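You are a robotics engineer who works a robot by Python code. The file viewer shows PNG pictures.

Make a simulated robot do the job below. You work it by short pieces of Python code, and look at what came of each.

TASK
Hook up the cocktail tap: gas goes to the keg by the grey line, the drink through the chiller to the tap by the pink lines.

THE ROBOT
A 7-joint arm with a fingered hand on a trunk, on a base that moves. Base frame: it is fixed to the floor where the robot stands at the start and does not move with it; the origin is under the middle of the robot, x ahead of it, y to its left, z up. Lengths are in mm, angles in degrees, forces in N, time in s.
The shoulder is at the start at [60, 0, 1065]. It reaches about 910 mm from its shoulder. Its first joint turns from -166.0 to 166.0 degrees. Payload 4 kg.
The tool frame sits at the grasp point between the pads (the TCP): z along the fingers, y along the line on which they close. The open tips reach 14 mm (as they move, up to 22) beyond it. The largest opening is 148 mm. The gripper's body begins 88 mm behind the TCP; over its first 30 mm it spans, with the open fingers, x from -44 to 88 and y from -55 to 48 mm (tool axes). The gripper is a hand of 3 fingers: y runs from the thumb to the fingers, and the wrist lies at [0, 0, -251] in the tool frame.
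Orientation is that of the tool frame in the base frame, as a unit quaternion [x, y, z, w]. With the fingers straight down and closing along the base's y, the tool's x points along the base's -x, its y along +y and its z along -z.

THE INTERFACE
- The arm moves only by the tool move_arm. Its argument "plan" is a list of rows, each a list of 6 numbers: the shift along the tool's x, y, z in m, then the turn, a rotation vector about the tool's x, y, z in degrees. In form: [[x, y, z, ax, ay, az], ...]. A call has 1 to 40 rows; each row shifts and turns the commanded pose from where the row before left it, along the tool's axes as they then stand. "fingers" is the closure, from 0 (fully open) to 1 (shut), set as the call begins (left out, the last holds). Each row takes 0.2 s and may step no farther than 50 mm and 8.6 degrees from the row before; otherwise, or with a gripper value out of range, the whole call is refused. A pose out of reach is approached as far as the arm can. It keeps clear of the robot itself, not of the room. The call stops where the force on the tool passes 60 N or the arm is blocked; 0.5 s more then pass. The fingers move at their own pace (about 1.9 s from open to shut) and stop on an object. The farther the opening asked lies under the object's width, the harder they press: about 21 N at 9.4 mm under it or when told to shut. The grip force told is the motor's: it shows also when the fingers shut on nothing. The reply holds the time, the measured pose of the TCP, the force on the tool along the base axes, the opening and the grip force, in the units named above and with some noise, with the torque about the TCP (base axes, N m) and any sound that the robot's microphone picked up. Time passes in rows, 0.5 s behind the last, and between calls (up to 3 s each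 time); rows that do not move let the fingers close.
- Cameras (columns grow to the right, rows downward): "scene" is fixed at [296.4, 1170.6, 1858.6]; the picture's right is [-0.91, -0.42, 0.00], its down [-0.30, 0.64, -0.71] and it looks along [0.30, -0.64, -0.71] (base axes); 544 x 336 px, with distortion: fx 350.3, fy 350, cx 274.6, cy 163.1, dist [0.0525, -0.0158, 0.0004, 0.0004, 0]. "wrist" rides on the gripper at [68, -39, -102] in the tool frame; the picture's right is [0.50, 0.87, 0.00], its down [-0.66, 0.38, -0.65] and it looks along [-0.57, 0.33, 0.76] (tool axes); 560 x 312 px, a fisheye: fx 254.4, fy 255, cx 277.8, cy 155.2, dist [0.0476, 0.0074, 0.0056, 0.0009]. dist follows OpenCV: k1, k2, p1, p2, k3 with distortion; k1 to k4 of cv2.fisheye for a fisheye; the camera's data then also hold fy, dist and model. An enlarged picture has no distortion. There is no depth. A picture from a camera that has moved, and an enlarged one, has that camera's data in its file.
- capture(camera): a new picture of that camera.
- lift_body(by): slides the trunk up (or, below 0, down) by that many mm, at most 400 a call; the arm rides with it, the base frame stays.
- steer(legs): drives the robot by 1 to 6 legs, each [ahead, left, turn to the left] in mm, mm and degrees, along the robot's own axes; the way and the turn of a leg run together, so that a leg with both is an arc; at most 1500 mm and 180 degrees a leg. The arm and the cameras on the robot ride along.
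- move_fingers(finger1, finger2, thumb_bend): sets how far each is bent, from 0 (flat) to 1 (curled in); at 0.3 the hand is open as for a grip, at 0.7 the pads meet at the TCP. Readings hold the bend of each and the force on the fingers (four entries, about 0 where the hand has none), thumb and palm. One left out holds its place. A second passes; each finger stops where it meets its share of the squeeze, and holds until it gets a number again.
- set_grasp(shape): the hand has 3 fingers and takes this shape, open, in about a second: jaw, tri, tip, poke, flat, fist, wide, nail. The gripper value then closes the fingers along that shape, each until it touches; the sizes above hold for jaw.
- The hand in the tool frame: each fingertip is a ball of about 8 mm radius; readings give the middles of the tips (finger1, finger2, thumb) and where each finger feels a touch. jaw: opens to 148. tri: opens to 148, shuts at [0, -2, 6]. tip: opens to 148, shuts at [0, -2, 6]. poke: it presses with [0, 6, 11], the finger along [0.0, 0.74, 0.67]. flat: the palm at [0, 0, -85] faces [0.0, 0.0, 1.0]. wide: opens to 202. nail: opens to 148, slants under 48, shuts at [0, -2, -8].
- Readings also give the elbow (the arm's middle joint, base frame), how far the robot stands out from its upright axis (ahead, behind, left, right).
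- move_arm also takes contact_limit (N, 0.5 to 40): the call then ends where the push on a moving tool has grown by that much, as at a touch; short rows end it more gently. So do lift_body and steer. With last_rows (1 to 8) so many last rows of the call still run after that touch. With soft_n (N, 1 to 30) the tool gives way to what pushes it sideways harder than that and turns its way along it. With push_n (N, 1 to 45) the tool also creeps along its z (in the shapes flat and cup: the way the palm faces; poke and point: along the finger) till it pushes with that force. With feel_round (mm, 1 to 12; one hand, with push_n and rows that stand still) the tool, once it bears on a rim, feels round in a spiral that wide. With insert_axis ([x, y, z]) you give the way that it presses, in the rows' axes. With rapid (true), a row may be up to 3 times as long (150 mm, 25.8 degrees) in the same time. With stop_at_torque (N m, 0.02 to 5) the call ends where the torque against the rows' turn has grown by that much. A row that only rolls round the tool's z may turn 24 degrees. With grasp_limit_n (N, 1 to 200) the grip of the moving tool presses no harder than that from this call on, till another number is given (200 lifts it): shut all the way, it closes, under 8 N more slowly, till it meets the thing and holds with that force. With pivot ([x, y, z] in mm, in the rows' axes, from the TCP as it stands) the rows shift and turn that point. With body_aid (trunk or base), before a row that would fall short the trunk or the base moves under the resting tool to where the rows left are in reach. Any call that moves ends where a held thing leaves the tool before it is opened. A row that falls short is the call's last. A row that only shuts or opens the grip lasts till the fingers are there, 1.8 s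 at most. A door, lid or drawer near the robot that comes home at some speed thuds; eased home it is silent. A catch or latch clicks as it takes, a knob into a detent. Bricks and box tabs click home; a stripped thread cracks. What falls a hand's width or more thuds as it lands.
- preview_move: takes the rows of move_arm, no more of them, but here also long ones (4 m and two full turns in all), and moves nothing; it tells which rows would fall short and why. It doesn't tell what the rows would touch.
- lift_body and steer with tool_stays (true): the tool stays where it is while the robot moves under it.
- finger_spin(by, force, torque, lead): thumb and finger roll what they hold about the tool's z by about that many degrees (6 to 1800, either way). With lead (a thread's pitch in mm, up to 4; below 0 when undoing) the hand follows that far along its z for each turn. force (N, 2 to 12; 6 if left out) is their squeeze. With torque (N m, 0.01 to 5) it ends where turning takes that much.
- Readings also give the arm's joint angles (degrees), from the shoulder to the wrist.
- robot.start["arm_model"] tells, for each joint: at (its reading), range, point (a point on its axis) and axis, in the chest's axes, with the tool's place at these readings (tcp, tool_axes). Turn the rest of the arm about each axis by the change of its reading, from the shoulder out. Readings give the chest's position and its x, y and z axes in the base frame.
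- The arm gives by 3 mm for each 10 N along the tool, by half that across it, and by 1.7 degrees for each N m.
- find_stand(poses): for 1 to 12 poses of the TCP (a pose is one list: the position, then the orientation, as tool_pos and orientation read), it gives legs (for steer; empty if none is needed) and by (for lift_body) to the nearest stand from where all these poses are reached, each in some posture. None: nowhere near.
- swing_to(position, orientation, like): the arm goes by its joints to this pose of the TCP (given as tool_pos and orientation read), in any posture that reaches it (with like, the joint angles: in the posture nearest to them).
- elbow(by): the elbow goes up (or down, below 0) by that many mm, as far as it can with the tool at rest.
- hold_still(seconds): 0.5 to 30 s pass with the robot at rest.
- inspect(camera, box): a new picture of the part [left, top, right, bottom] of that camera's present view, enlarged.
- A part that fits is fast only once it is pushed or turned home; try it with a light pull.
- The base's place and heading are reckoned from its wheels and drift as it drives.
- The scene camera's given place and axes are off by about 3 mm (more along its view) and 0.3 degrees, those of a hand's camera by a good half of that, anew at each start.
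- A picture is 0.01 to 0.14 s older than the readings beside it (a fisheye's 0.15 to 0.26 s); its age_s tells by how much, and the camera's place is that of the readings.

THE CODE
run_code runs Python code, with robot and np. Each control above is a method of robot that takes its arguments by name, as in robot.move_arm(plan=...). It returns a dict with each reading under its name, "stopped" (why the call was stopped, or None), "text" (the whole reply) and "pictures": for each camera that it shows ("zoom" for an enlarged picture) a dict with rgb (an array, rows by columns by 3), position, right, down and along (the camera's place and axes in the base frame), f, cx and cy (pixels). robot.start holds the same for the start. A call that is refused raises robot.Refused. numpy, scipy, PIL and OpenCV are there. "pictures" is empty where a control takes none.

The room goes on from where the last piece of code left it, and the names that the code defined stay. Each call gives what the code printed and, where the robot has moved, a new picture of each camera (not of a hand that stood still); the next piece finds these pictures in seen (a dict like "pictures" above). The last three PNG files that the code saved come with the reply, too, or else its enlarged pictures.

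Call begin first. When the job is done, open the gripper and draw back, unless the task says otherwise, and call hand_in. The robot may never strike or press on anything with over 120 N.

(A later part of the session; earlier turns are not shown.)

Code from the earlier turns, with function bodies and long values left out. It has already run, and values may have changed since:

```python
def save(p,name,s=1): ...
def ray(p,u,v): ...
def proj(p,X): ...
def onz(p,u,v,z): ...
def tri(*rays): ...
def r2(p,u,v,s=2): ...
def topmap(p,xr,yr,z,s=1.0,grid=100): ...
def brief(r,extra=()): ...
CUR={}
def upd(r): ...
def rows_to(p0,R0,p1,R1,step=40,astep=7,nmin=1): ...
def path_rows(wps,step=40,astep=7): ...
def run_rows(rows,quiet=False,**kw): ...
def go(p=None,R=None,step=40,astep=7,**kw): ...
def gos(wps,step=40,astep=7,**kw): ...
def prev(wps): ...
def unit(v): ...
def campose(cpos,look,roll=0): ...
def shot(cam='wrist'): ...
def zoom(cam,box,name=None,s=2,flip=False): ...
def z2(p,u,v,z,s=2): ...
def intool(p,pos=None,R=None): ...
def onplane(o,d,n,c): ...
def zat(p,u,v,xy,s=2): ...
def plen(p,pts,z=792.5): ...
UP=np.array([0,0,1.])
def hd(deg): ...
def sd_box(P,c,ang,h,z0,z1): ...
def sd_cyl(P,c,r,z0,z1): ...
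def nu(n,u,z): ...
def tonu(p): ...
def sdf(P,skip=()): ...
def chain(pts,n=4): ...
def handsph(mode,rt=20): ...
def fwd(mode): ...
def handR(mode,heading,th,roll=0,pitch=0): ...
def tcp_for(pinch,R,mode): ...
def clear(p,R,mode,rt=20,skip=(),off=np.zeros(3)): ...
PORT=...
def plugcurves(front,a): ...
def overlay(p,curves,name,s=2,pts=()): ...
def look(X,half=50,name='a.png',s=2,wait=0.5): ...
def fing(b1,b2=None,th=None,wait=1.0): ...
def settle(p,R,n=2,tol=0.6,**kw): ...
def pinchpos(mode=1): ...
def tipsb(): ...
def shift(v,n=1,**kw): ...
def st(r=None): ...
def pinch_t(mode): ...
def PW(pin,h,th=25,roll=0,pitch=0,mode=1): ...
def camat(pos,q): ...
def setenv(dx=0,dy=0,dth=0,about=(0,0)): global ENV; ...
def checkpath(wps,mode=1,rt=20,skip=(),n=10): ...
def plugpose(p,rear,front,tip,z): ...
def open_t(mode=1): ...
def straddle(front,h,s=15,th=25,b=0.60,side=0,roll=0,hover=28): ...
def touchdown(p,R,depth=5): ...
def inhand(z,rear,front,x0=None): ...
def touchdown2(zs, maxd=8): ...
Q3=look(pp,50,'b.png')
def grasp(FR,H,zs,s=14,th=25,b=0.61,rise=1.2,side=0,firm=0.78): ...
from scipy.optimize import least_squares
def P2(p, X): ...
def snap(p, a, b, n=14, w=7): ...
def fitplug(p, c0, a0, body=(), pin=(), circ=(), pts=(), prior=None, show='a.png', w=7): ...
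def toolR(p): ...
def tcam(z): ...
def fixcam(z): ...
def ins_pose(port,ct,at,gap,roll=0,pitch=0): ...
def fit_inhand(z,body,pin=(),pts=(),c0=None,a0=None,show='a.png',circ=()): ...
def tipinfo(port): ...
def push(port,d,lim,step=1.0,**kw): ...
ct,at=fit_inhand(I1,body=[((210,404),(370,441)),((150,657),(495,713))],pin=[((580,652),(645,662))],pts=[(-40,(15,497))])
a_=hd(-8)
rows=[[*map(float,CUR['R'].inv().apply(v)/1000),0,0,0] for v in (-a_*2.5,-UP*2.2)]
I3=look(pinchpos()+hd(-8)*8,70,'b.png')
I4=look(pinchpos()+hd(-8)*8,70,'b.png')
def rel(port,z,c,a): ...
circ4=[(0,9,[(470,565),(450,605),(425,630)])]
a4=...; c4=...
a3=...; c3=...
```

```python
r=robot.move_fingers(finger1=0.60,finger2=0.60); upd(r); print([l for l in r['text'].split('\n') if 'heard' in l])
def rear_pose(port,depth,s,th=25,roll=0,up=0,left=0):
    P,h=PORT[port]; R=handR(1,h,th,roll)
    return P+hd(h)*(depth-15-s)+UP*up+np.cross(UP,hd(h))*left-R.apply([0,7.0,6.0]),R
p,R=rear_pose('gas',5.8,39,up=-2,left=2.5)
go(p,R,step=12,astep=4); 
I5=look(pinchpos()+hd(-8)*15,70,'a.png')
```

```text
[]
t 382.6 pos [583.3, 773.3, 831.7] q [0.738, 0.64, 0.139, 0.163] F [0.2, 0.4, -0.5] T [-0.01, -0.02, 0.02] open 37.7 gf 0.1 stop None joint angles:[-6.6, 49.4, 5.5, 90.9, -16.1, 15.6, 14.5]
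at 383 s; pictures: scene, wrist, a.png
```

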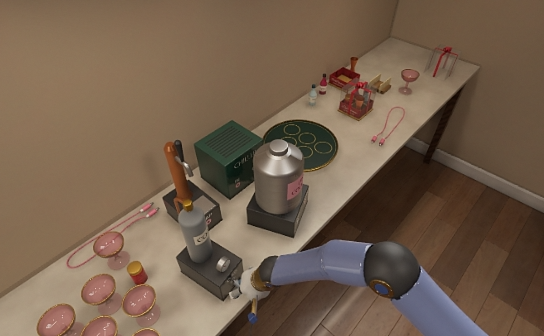

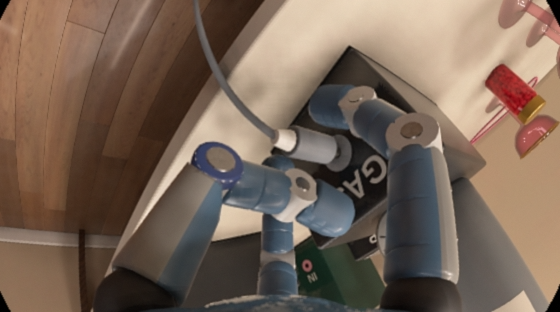

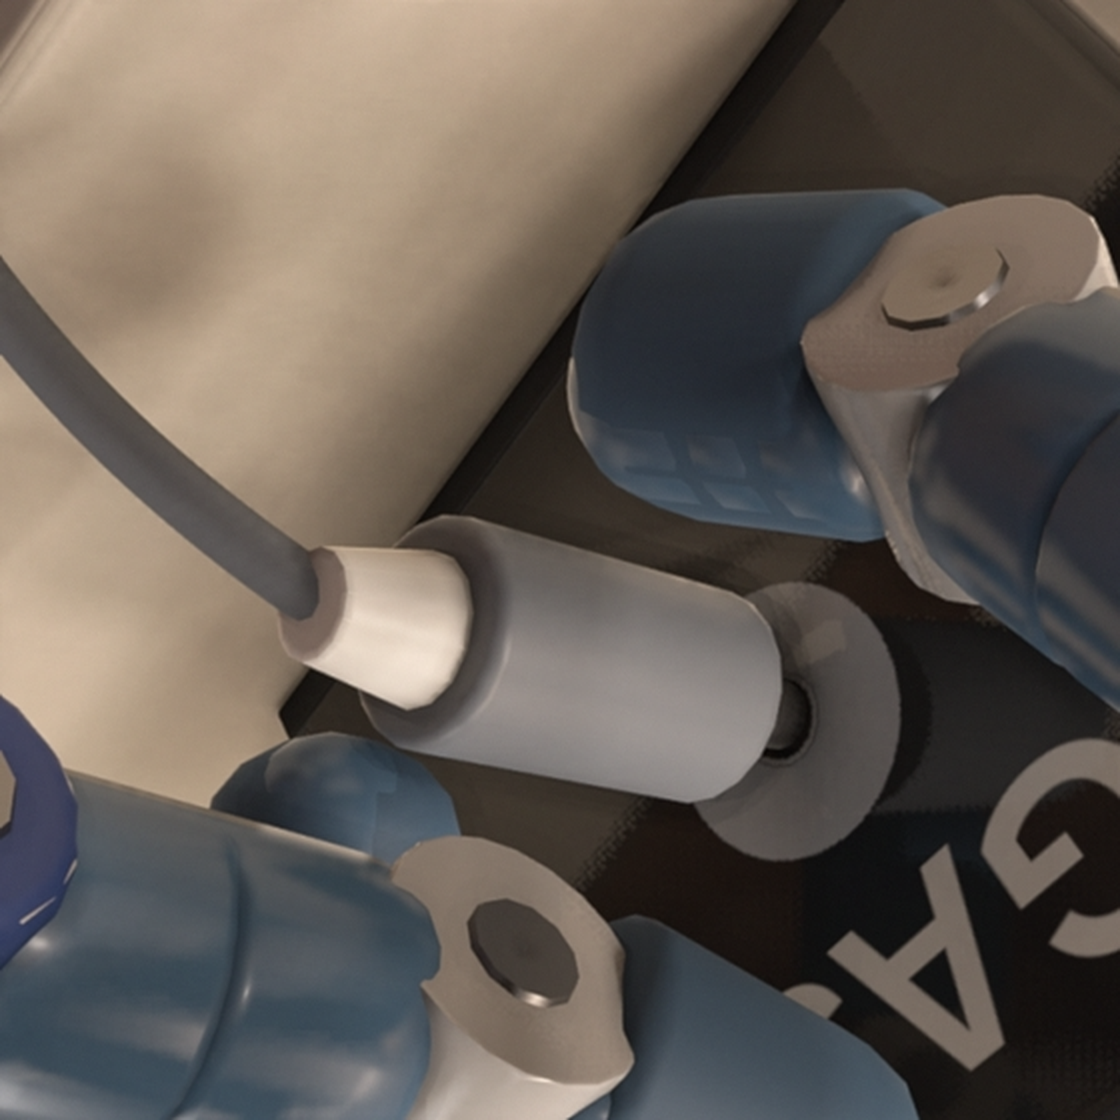

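```python
def fit_free(z,port,body,pts=(),circ=(),pin=(),show='a.png'):
    P,h=PORT[port]; t=fixcam(z); B=np.c_[hd(h),np.cross(UP,hd(h)),UP]
    def prior(c,a):
        q=c+a*((P-c)@hd(h))/(a@hd(h))-P; return (q@B)[1:]/0.35
    c,a=fitplug(t,P-hd(h)*8,hd(h),body=body,pin=pin,pts=pts,circ=circ,prior=prior,show=show)
    A=a@B;T=(c-P)@B+A*15;print('tip rel',T,'yaw %.1f pitch %.1f'%(np.degrees(np.arcsin(A[1])),np.degrees(np.arcsin(A[2]))),'gap %.1f'%((P-c)@hd(h)))
    return c,a
C,A=fit_free(I5,'gas',body=[((485,522),(735,593)),((400,749),(685,799))],pts=[(-40,(312,605))],circ=[(0,9,[(780,660),(770,740),(735,785)])])
def cone_pose(C,A,h,s=37.5,th=25,roll=0):
    R=handR(1,h,th,roll); return C-A*s-R.apply([0,6.8,6.0]),R
p,R=cone_pose(C,A,-8); go(p,R,quiet=True); settle(p,R,n=2)
for b in (0.63,0.655,0.675):
    robot.move_fingers(finger1=b,finger2=b); st()
I6=look(pinchpos()+hd(-8)*15,70,'b.png')
```

```text
fit rms 0.37 front [625.26 761.17 829.69] axis [ 98.22 -16.81   8.37]
tip rel [ 5.45  0.21 -0.03] yaw -1.7 pitch 4.8 gap 9.5
pos [579.0, 769.3, 828.6] bend [0.63, 0.63, 1.0] tips [[18.0, 11.2, 6.0], [-17.5, 10.6, 6.4], [-0.1, 28.0, -38.2]] ff [0.1, 0.1, 0.0, 0.0, 0.0, 0.0] touch None F [0.08, -0.25, -0.17] T [0.0, -0.03, -0.02]
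pos [579.0, 769.3, 828.6] bend [0.65, 0.65, 1.0] tips [[15.3, 8.4, 5.3], [-15.1, 8.7, 6.1], [-0.1, 27.5, -38.0]] ff [0.0, 0.1, 0.0, 0.0, 0.1, 0.0] touch None F [0.4, 0.14, -0.52] T [0.04, -0.01, -0.01]
pos [579.0, 769.3, 828.6] bend [0.67, 0.67, 1.0] tips [[11.9, 7.3, 5.5], [-12.4, 7.3, 6.3], [-0.3, 27.3, -39.2]] ff [0.2, 0.3, 0.1, 0.0, 0.0, 0.0] touch None F [0.36, 0.09, -0.11] T [-0.01, 0.0, 0.0]
at 391 s; pictures: scene, wrist, a.png, b.png
```

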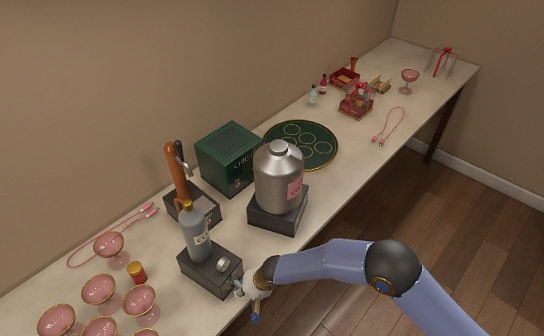

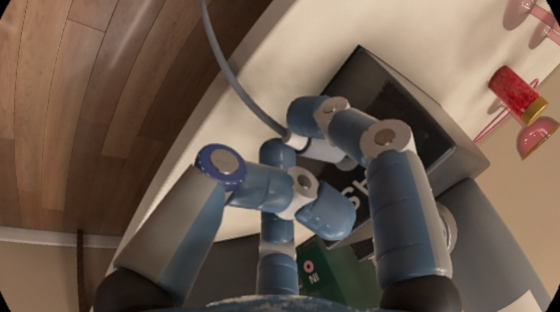

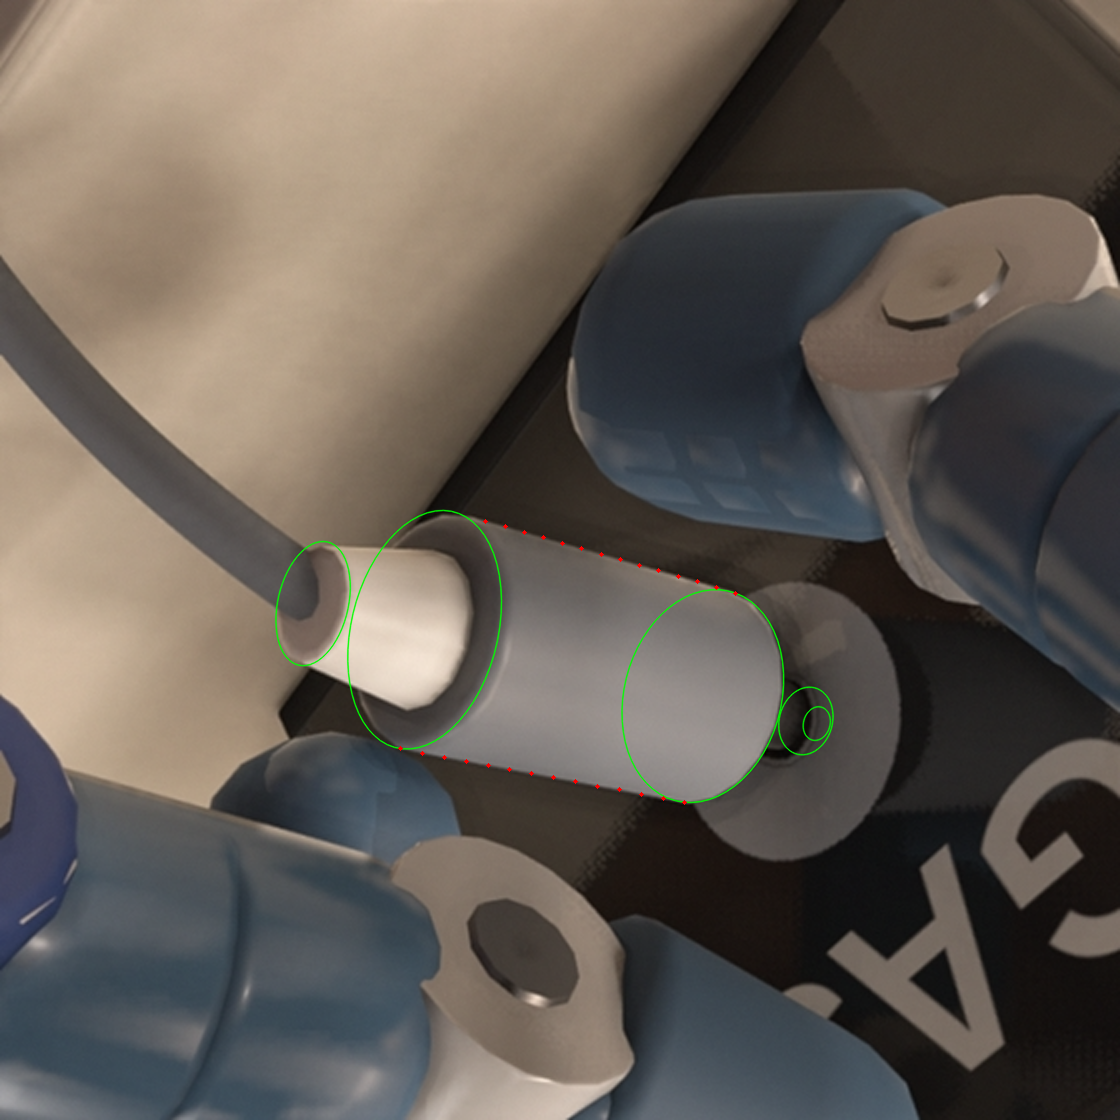

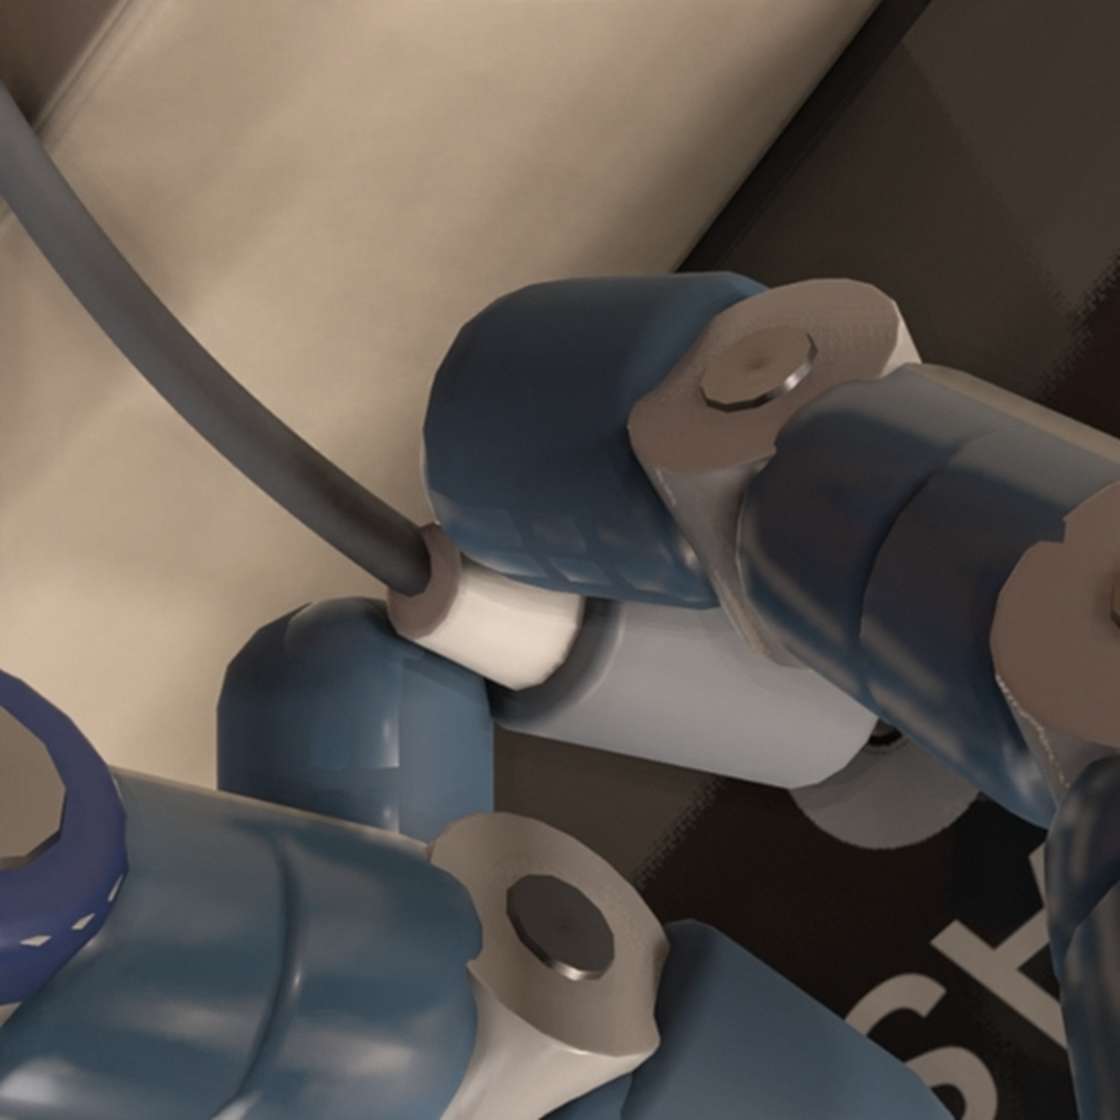

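```python
robot.move_fingers(finger1=0.73,finger2=0.73); st()
def pinchrel(port):
    P,h=PORT[port];B=np.c_[hd(h),np.cross(UP,hd(h)),UP]; r=CUR['r']
    print('   pinch rel',(tipsb()[:2].mean(0)-P)@B,'F',np.array(r.get('mean force') or r['force'])@B,'ff',r['finger forces'][:2],'tips',r['fingertips'][:2],[l for l in r['text'].split('\n') if 'heard' in l], r['stopped'] and r['stopped'][:50])
pinchrel('gas')
shift(UP*3,2,quiet=True); pinchrel('gas')
for i in range(8):
    r=shift(hd(-8)*2.5,2,quiet=True); pinchrel('gas')
    if -np.array(r['force'])@hd(-8)>11 or r['stopped'] or 'heard' in r['text']: break
I7=look(pinchpos()+hd(-8)*15,70,'b.png')
```

```text
pos [578.9, 769.3, 828.5] bend [0.7, 0.69, 1.0] tips [[10.5, 2.3, 4.9], [-10.9, 1.5, 4.7], [-0.3, 28.0, -40.5]] ff [6.7, 6.7, 0.1, 0.0, 0.0, 0.1] touch [[3.6, 3.7, 4.4], [-5.9, 2.7, 5.8], None] F [-0.51, -0.22, 0.01] T [0.02, 0.0, 0.0]
   pinch rel [-52.8    2.07  -6.03] F [-0.47 -0.29  0.01] ff [6.7, 6.7] tips [[10.5, 2.3, 4.9], [-10.9, 1.5, 4.7]] [] None
   pinch rel [-54.23   0.76  -4.13] F [ 0.5   0.07 -0.2 ] ff [6.7, 6.5] tips [[10.5, 2.3, 4.9], [-10.9, 1.5, 4.7]] [] None
   pinch rel [-51.86   1.09  -4.25] F [-0.64  0.21 -0.7 ] ff [6.8, 6.8] tips [[10.5, 2.3, 4.9], [-10.9, 1.5, 4.7]] [] None
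   pinch rel [-48.87   1.6   -3.19] F [-2.7  -0.88 -0.4 ] ff [6.8, 6.7] tips [[9.8, 1.4, 4.7], [-10.4, 1.0, 4.8]] [] None
   pinch rel [-49.11   2.51  -4.07] F [-4.3   0.41 -0.1 ] ff [7.2, 7.1] tips [[9.8, 0.3, 4.2], [-10.0, -0.2, 5.3]] [] None
   pinch rel [-48.3    0.97  -5.39] F [-6.01 -0.34  0.  ] ff [7.4, 7.4] tips [[9.8, 0.3, 4.2], [-10.9, 0.2, 4.2]] [] None
   pinch rel [-48.38   2.41  -3.75] F [-7.54 -0.25  0.2 ] ff [7.7, 7.8] tips [[10.5, -1.6, 3.3], [-10.5, -2.4, 4.5]] [] None
   pinch rel [-44.93   1.57  -4.45] F [-5.9  -0.43  0.1 ] ff [7.5, 7.8] tips [[10.5, -1.6, 3.3], [-10.5, -2.4, 4.5]] [] None
   pinch rel [-43.67   2.67  -3.15] F [-8.78 -0.02  0.  ] ff [7.9, 8.5] tips [[10.5, -1.6, 3.3], [-10.5, -2.4, 4.5]] [] None
   pinch rel [-44.3    2.63  -5.02] F [-10.63   1.64   1.3 ] ff [8.6, 9.0] tips [[10.3, -4.1, 4.3], [-9.9, -3.7, 2.8]] [] None
at 399 s; pictures: scene, wrist, b.png
```

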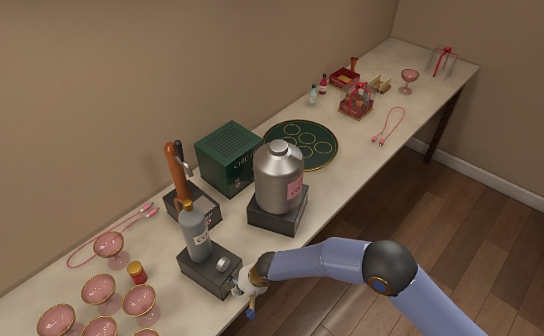

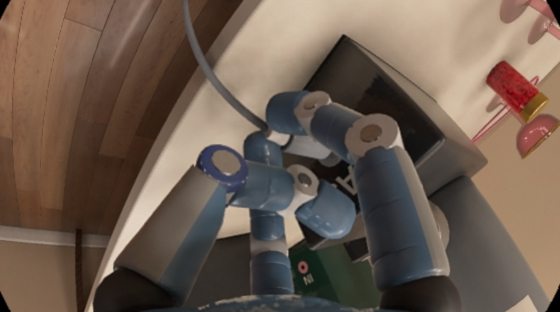

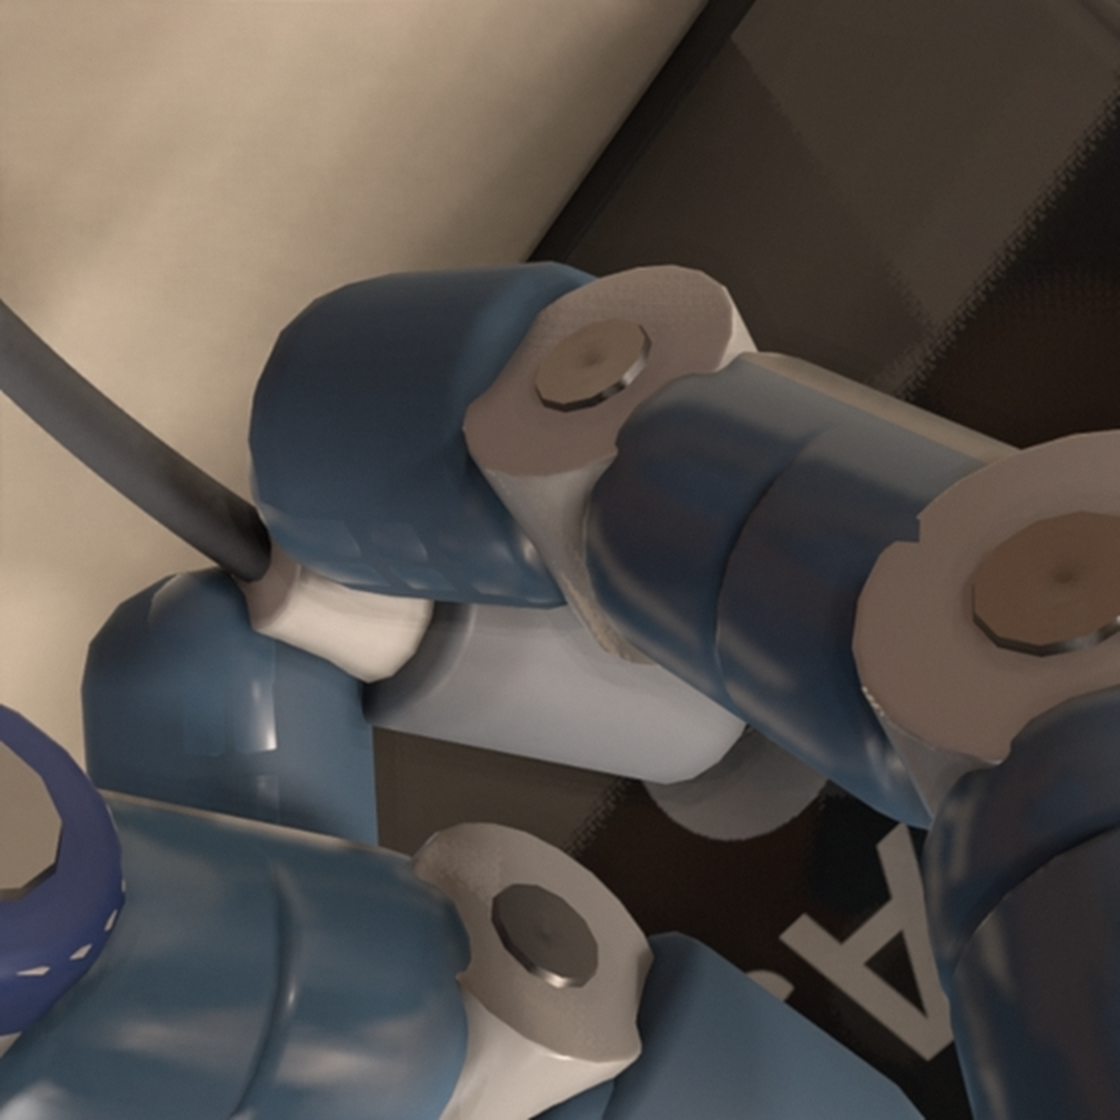

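```python
L=np.cross(UP,hd(-8))
for i in range(3):
    r=shift(UP*1.4-L*0.7,1,quiet=True); pinchrel('gas')
upd(robot.hold_still(seconds=0.5)); pinchrel('gas')
for i in range(5):
    if -np.array(CUR['r']['force'])@hd(-8)>13 or r['stopped'] or 'heard' in r['text']: break
    r=shift(hd(-8)*2,2,quiet=True); pinchrel('gas')
I7=look(pinchpos()+hd(-8)*15,70,'b.png')
```

```text
pinch rel [-44.37   1.    -3.52] F [-9.21 -0.59 -0.8 ] ff [8.3, 8.9] tips [[10.3, -4.1, 4.3], [-9.9, -3.7, 2.8]] [] None
   pinch rel [-42.98   0.64  -1.98] F [-8.58  0.71 -0.9 ] ff [8.3, 8.1] tips [[10.1, -3.3, 3.5], [-10.2, -2.9, 3.8]] [] None
   pinch rel [-41.81   0.91  -0.98] F [-8.85 -0.23  0.1 ] ff [8.3, 7.9] tips [[10.1, -3.3, 3.5], [-10.2, -2.9, 3.8]] [] None
   pinch rel [-41.71   0.92  -0.98] F [-7.6   0.35 -0.26] ff [8.4, 8.0] tips [[10.1, -3.3, 3.5], [-10.2, -2.9, 3.8]] [] None
   pinch rel [-41.26   0.05  -1.34] F [-11.1   -0.05  -0.3 ] ff [8.9, 8.4] tips [[9.7, -3.7, 3.1], [-10.0, -3.6, 3.4]] [] None
   pinch rel [-41.67   0.2   -0.1 ] F [-12.5    0.57  -0.6 ] ff [9.2, 8.9] tips [[9.4, -4.5, 3.1], [-10.0, -3.6, 3.4]] [] None
   pinch rel [-40.39   0.62  -0.31] F [-12.88   1.12   0.1 ] ff [9.2, 9.2] tips [[9.4, -4.5, 3.1], [-9.9, -5.1, 3.4]] [] None
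   pinch rel [-40.91  -0.72  -0.3 ] F [-15.44   0.66  -0.2 ] ff [9.9, 9.6] tips [[10.3, -7.1, 3.0], [-10.8, -5.8, 2.0]] [] None
at 405 s; pictures: scene, wrist, b.png
```

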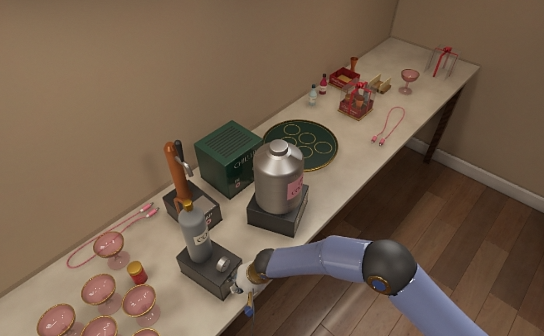

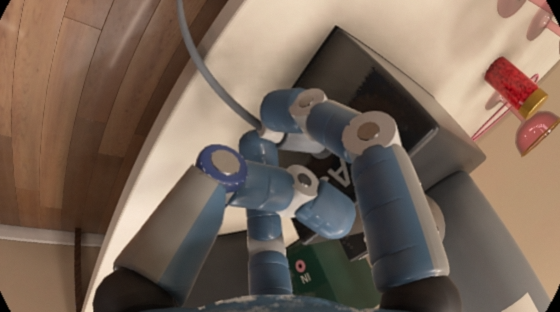

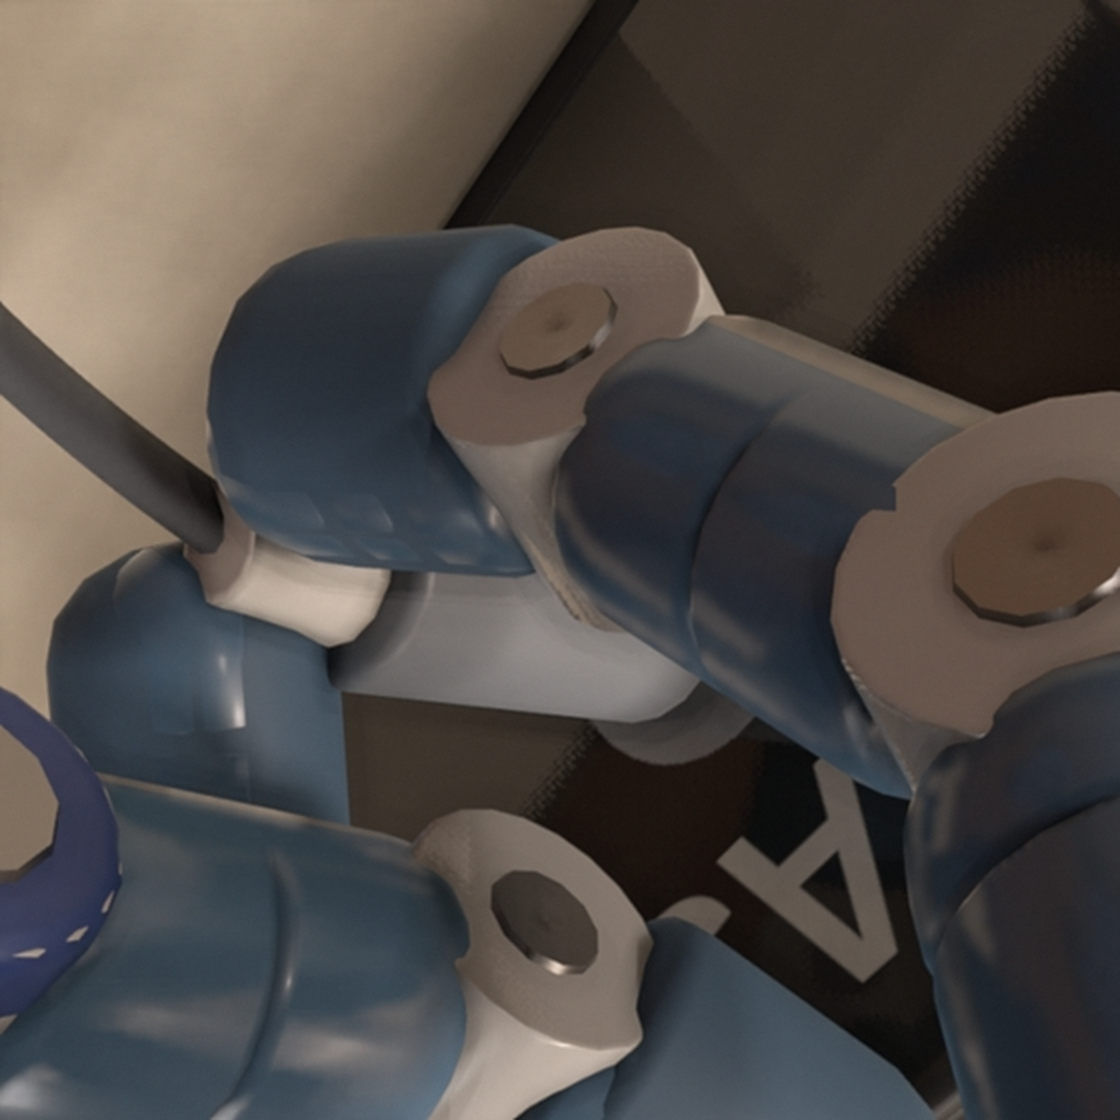

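```python
for i in range(3):
    r=shift(-hd(-8)*5,2,quiet=True); pinchrel('gas')
    if np.array(r['force'])@hd(-8)>-2.5: break
fing(0.58)
I8=look(PORT['gas'][0]-hd(-8)*15,60,'a.png')
pp,h=PORT['gas']
wp=[PW(pp-hd(h)*50+[0,0,40],h),PW(pp-hd(h)*25+L*0+[0,0,75],h,0,15)];checkpath(wp,rt=30)
```

```text
pinch rel [-41.36   0.63   1.05] F [-8.32 -0.46 -0.9 ] ff [8.7, 8.5] tips [[9.5, -5.4, 2.7], [-10.4, -4.5, 3.3]] [] None
   pinch rel [-41.37   0.11   0.94] F [-4.96  0.82 -0.9 ] ff [8.1, 7.6] tips [[10.1, -2.2, 4.1], [-9.8, -1.9, 3.9]] [] None
   pinch rel [-43.6   -0.37  -0.61] F [-0.24  0.27 -0.7 ] ff [7.2, 6.7] tips [[9.2, 0.2, 5.3], [-9.7, 0.8, 4.5]] [] None
bend [0.57, 0.57, 1.0] tips [[28.2, 16.1, 6.2], [-26.9, 15.8, 6.1], [-0.4, 28.1, -38.1]] ff [0.1, 0.0, 0.0, 0.0, 0.1, 0.1] F [0.09, 0.12, -0.09]
clearance [(21.7, 'gasbase', 'f2'), (15.2, 'gauge', 'f1')]
at 410 s; pictures: scene, wrist, a.png
```

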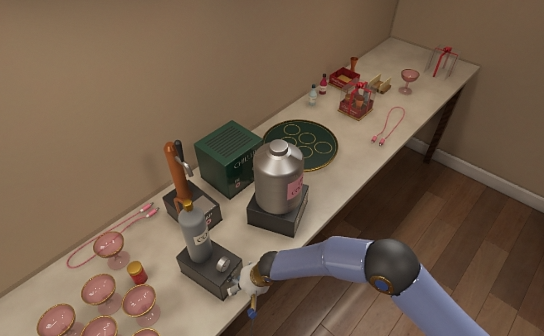

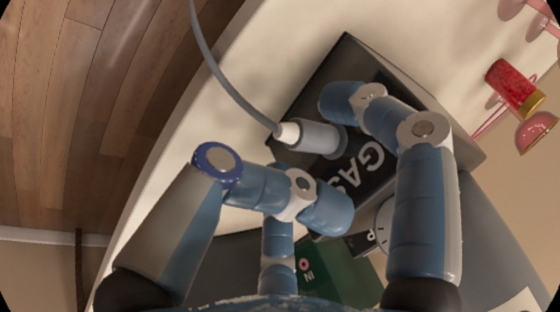

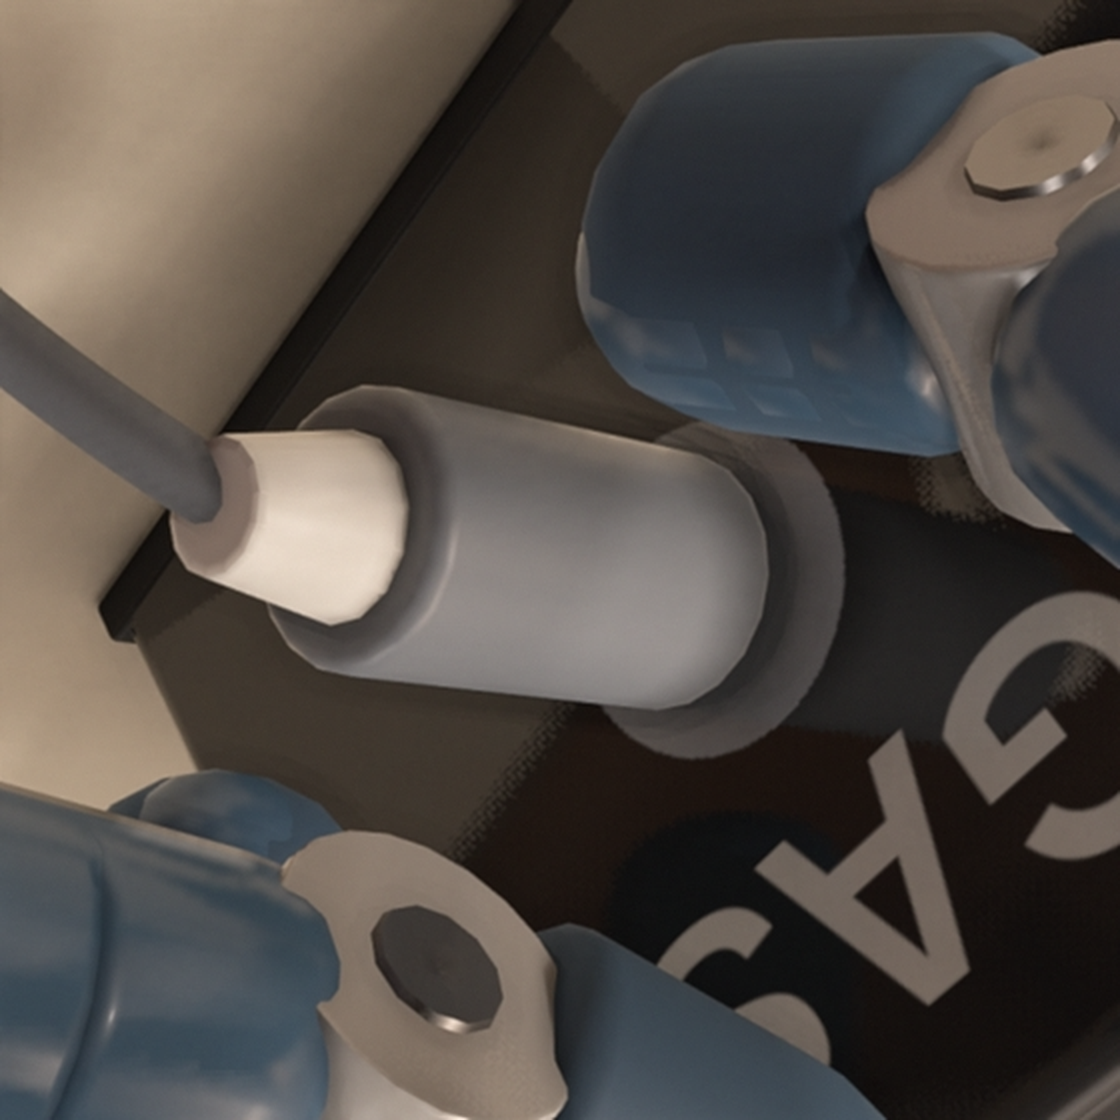

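```python
def ringfit(z,port,uvs,r0=None):
    P,h=PORT[port];t=fixcam(z);B=np.c_[hd(h),np.cross(UP,hd(h)),UP]
    Q=np.array([(onplane(*r2(t,*uv),hd(h),P@hd(h))-P)@B for uv in uvs])[:,1:]
    f=(lambda x:np.linalg.norm(Q-x[:2],axis=1)-x[2]) if r0 is None else (lambda x:np.linalg.norm(Q-x[:2],axis=1)-r0+0*x[2])
    s=least_squares(f,[0,0,12.]); print('ring centre',s.x[:2],'r',s.x[2],'rms',np.sqrt(np.mean(s.fun**2))); return P+B@[0,*s.x[:2]]
ringfit(Q3,'gas',[(577,443),(717,610),(550,820),(410,650),(680,497),(660,770),(455,505),(440,760)])
ringfit(I5,'gas',[(805,582),(901,710),(780,861),(700,815),(870,615),(870,800)])
Pn=ringfit(I8,'gas',[(700,421),(845,565),(695,759),(608,712),(810,465),(800,700)])
old=PORT['gas'];PORT['gas']=(Pn,-8)
C,A=fit_free(I8,'gas',body=[((420,393),(690,453)),((340,674),(650,707))],pts=[(-40,(215,506))],circ=[(0,9,[(767,560),(745,655),(750,495),(700,697)])])
PORT['gas']=old
```

```text
ring centre [-0.22 -0.46] r 12.185268513692245 rms 0.1306419954443596
ring centre [0.5  0.26] r 12.080886180737016 rms 0.20055680548907262
ring centre [ 0.23 -0.22] r 11.994710363258733 rms 0.06733035842136738
fit rms 0.20 front [630.67 760.   830.59] axis [ 99.01 -14.04  -0.61]
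tip rel [11.02  0.01 -0.25] yaw -0.1 pitch -0.4 gap 4.0
at 410 s; pictures: a.png
```

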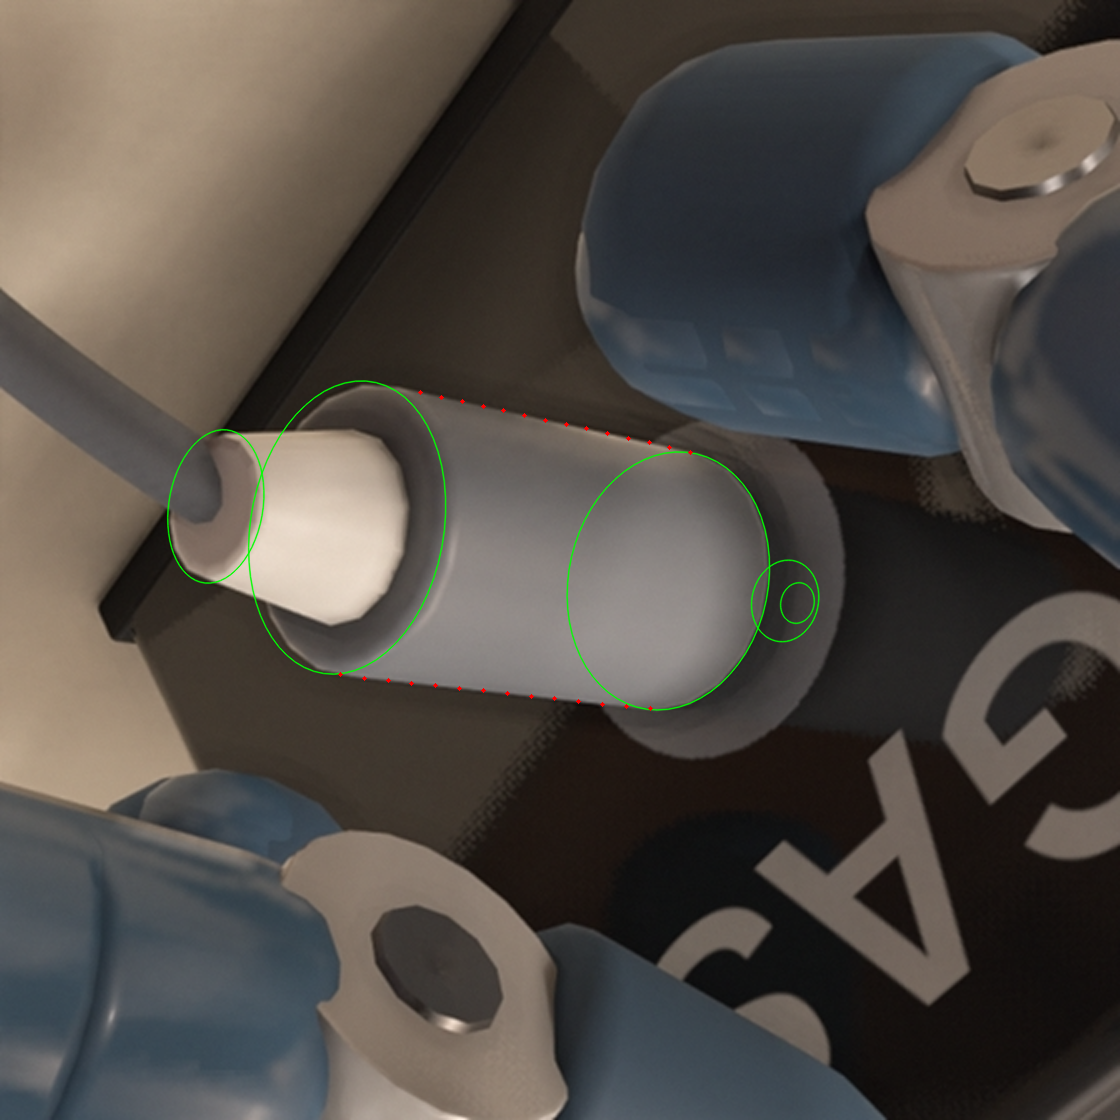

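```python
Pn=ringfit(I7,'gas',[(590,720),(625,755),(665,765),(715,750),(752,716)],r0=12.1)
old=PORT['gas'];PORT['gas']=(Pn,-8)
C7,A7=fit_free(I7,'gas',body=[((350,691),(610,720))],pts=[(-40,(218,545))],circ=[(0,9,[(699,682),(680,702),(655,717)])])
PORT['gas']=old
```

```text
ring centre [-0.69 -0.03] r 12.0 rms 0.05538323862062618
fit rms 0.23 front [630.65 758.98 830.91] axis [ 99.17 -12.86  -0.51]
tip rel [11.15  0.09 -0.11] yaw 0.6 pitch -0.3 gap 3.8
at 410 s; pictures: a.png
```

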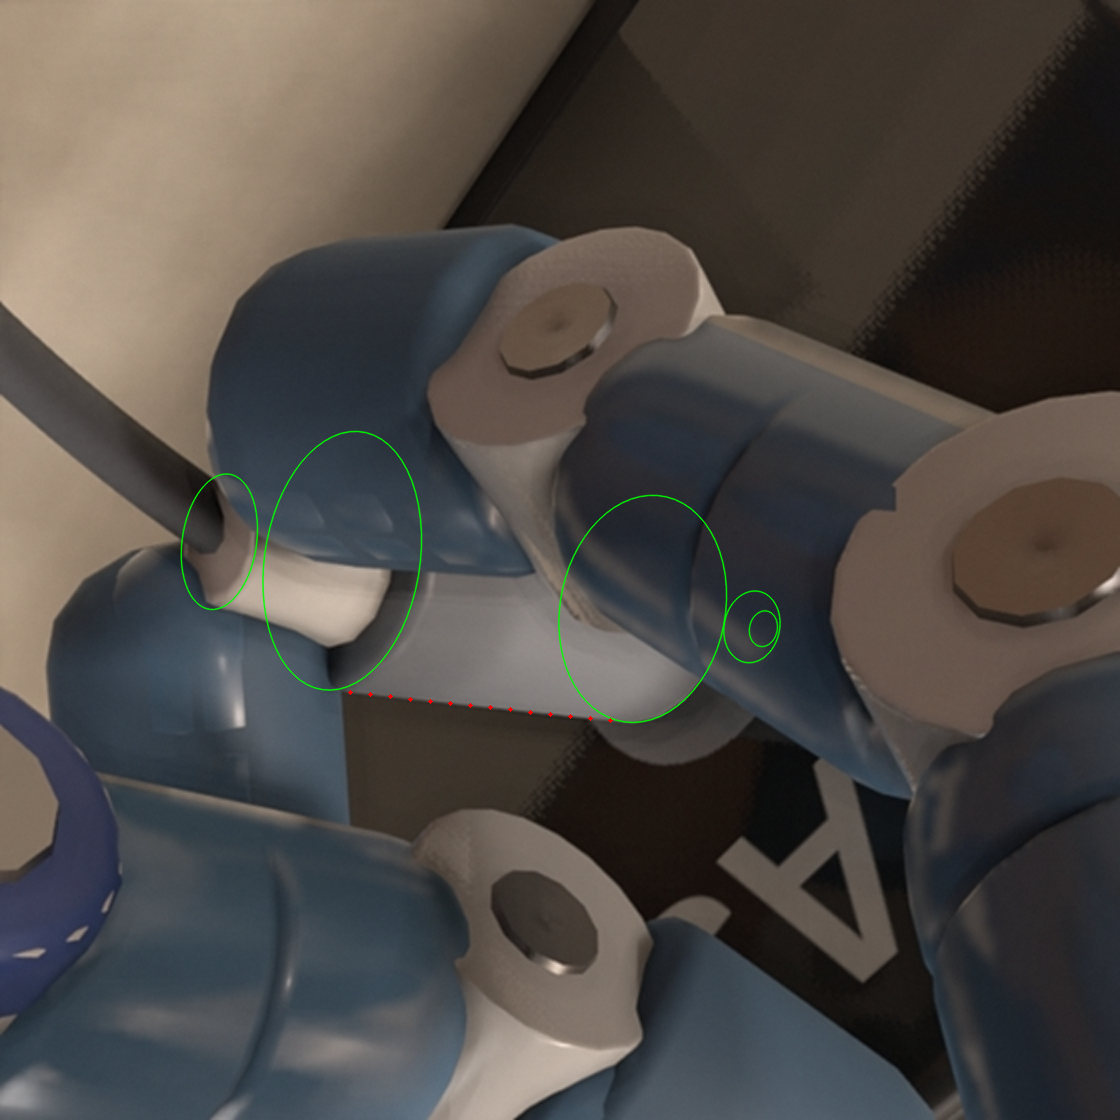

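```python
pp,h=PORT['gas']; A=hd(h); C=pp-A*3.9
p,R=cone_pose(C,A,h,s=35.5,th=48)
fing(0.62,wait=0.5)
go(p,R,step=5,astep=4,quiet=True); settle(p,R,n=2)
robot.move_fingers(finger1=0.66,finger2=0.66); robot.move_fingers(finger1=0.74,finger2=0.74); st(); pinchrel('gas')
def home(port,fmax=26,n=16,step=2.5,center=True):
    P,h=PORT[port];B=np.c_[hd(h),np.cross(UP,hd(h)),UP]
    for i in range(n):
        e=(tipsb()[:2].mean(0)-P)@B; cor=-np.clip(e[1:]*0.5,-1,1) if center else np.zeros(2)
        r=shift(B@[step,*cor],2,quiet=True); pinchrel(port)
        if -np.array(r['force'])@hd(h)>fmax or r['stopped'] or 'heard' in r['text']: break
    return r
r=home('gas')
I9=look(pp-A*15,70,'a.png')
```

```text
bend [0.62, 0.62, 1.0] tips [[20.3, 11.1, 6.7], [-19.8, 11.7, 6.1], [-0.4, 28.1, -38.1]] ff [0.0, 0.0, 0.0, 0.0, 0.1, 0.0] F [0.42, -0.19, 0.4]
pos [588.0, 766.2, 829.0] bend [0.69, 0.68, 1.0] tips [[9.7, 2.9, 5.2], [-11.2, 3.7, 5.9], [0.3, 28.2, -41.1]] ff [6.6, 6.1, 0.0, 0.1, 0.0, 0.0] touch [[5.3, 5.5, 7.3], [-5.9, 6.2, 10.2], None] F [1.97, -0.29, -0.38] T [-0.01, 0.0, 0.04]
   pinch rel [-40.76  -0.32  -3.26] F [ 1.99 -0.01 -0.38] ff [6.6, 6.1] tips [[9.7, 2.9, 5.2], [-11.2, 3.7, 5.9]] [] None
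   pinch rel [-40.14   0.44  -2.92] F [-1.57 -0.32  0.1 ] ff [7.9, 7.0] tips [[10.2, 1.0, 4.0], [-11.9, 2.1, 5.2]] [] None
   pinch rel [-41.45   0.93  -2.77] F [-3.97  0.25 -1.5 ] ff [8.9, 7.6] tips [[10.4, 0.0, 3.8], [-11.4, 0.8, 5.1]] [] None
   pinch rel [-40.68   0.2   -1.91] F [-7.2  0.2 -2. ] ff [10.1, 8.3] tips [[10.1, -0.3, 4.1], [-11.5, 0.2, 4.5]] [] None
   pinch rel [-40.85  -0.26  -3.05] F [-9.88  0.63 -2.5 ] ff [10.9, 10.2] tips [[10.0, -3.1, 3.0], [-10.5, -2.1, 4.0]] [] None
   pinch rel [-40.    -0.43  -1.1 ] F [-12.39   1.19  -2.3 ] ff [11.8, 11.4] tips [[10.0, -4.1, 1.6], [-11.4, -2.7, 4.1]] [] None
   pinch rel [-40.76  -1.1   -2.5 ] F [-13.9   -0.94  -0.8 ] ff [12.3, 12.8] tips [[9.0, -4.7, 1.1], [-11.1, -4.3, 2.8]] [] None
  !! heard: snap
   pinch rel [-38.25  -0.26  -1.4 ] F [-12.74   0.13  -3.2 ] ff [11.7, 12.2] tips [[10.1, -5.7, 1.8], [-11.1, -5.0, 2.9]] ['heard: snap'] None
at 424 s; pictures: scene, wrist, a.png
```

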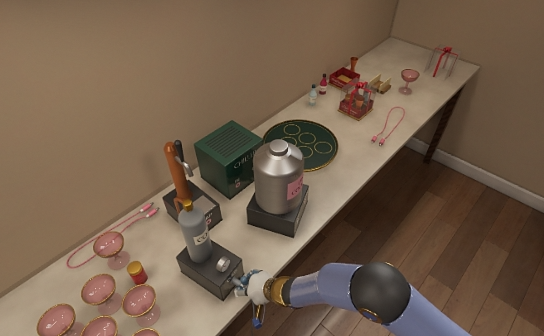

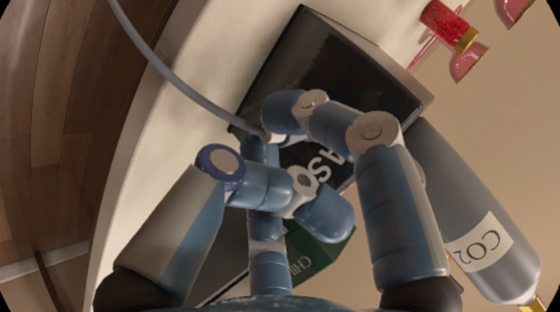

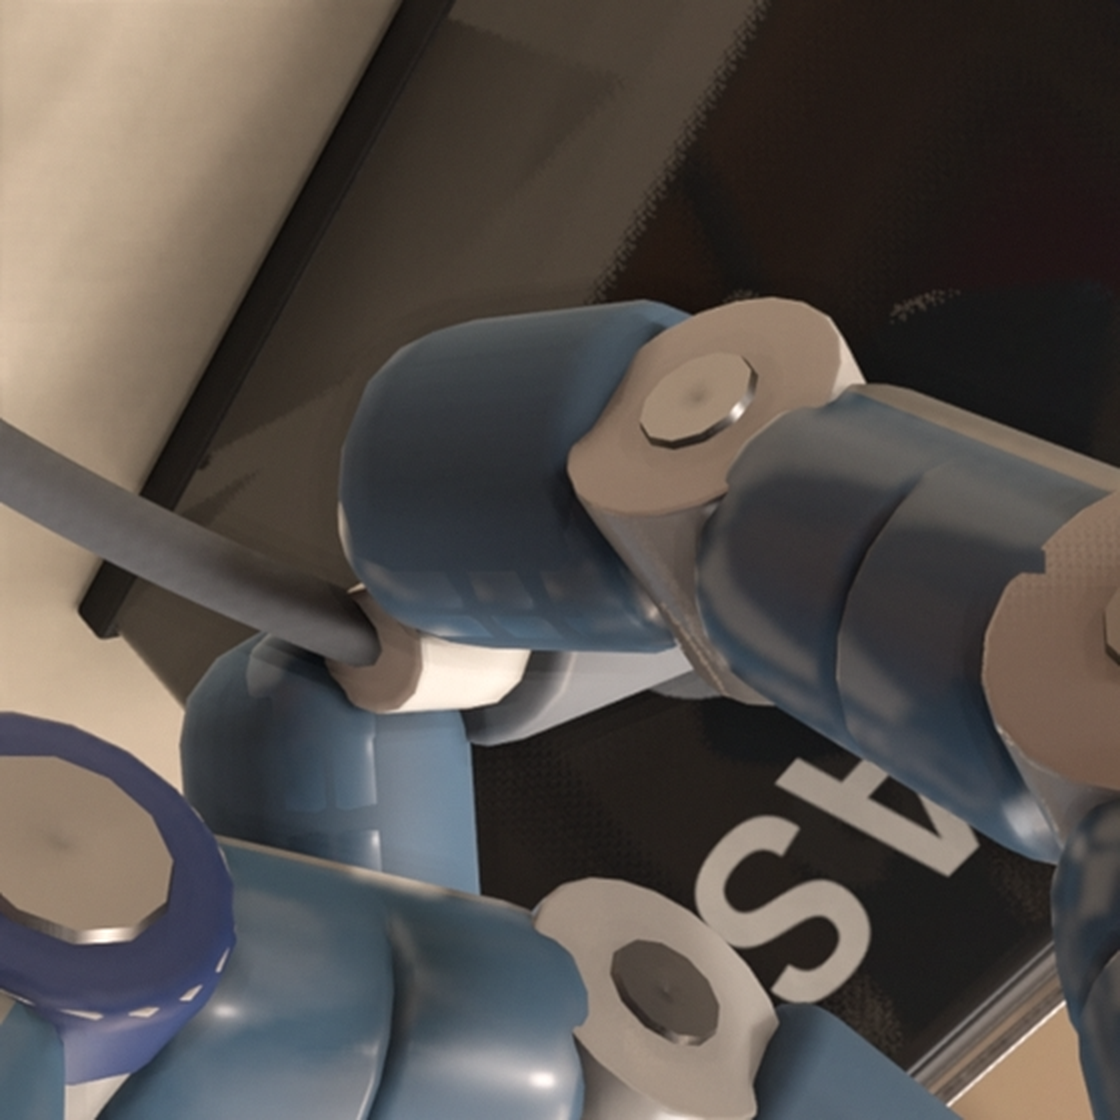

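```python
r=shift(hd(-8)*2,2,quiet=True); pinchrel('gas')
def ease(port,until=2.5,step=4):
    h=PORT[port][1]
    for i in range(10):
        f=np.array(CUR['r']['force'])@hd(h)
        if f>until: break
        r=shift(-hd(h)*(step if f<-4 else 2),2,quiet=True); pinchrel(port)
ease('gas',until=2.5)
fing(0.58)
p,R=cone_pose(pp,A,h,s=45,th=22); go(p,R,step=6,astep=5,quiet=True)
I10=look(pp-A*15,60,'a.png')
```

```text
pinch rel [-36.12   0.44  -1.8 ] F [-13.45  -0.58  -2.4 ] ff [12.1, 12.6] tips [[10.1, -5.7, 1.8], [-11.1, -5.0, 2.9]] [] None
   pinch rel [-37.52   0.87  -0.27] F [-8.64  0.4  -3.2 ] ff [10.5, 10.8] tips [[9.7, -5.3, 2.0], [-11.1, -3.5, 2.9]] [] None
   pinch rel [-35.97  -1.06   0.24] F [-3.39 -0.28 -4.5 ] ff [9.0, 8.7] tips [[9.3, -2.1, 3.0], [-12.8, -1.5, 4.3]] [] None
   pinch rel [-36.11   0.5    0.34] F [-1.75 -0.45 -5.9 ] ff [7.9, 8.4] tips [[9.4, -0.6, 2.9], [-11.5, -1.1, 5.3]] [] None
   pinch rel [-35.72   0.22   1.33] F [ 0.44 -0.95 -5.5 ] ff [7.5, 8.1] tips [[9.3, -0.7, 4.0], [-12.4, 1.4, 4.5]] [] None
   pinch rel [-37.91  -0.57   0.99] F [ 1.45  1.21 -6.1 ] ff [6.8, 7.5] tips [[8.6, 1.3, 3.9], [-12.3, 1.2, 6.4]] [] None
   pinch rel [-38.76  -0.18   0.9 ] F [ 2.65  0.57 -5.  ] ff [5.3, 5.6] tips [[9.7, 2.4, 4.2], [-11.6, 2.1, 5.9]] [] None
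bend [0.58, 0.57, 0.99] tips [[26.8, 15.6, 5.8], [-28.0, 16.8, 6.2], [0.1, 28.3, -38.1]] ff [0.1, 0.1, 0.0, 0.1, 0.0, 0.1] F [0.04, -0.23, 0.06]
at 433 s; pictures: scene, wrist, a.png
```

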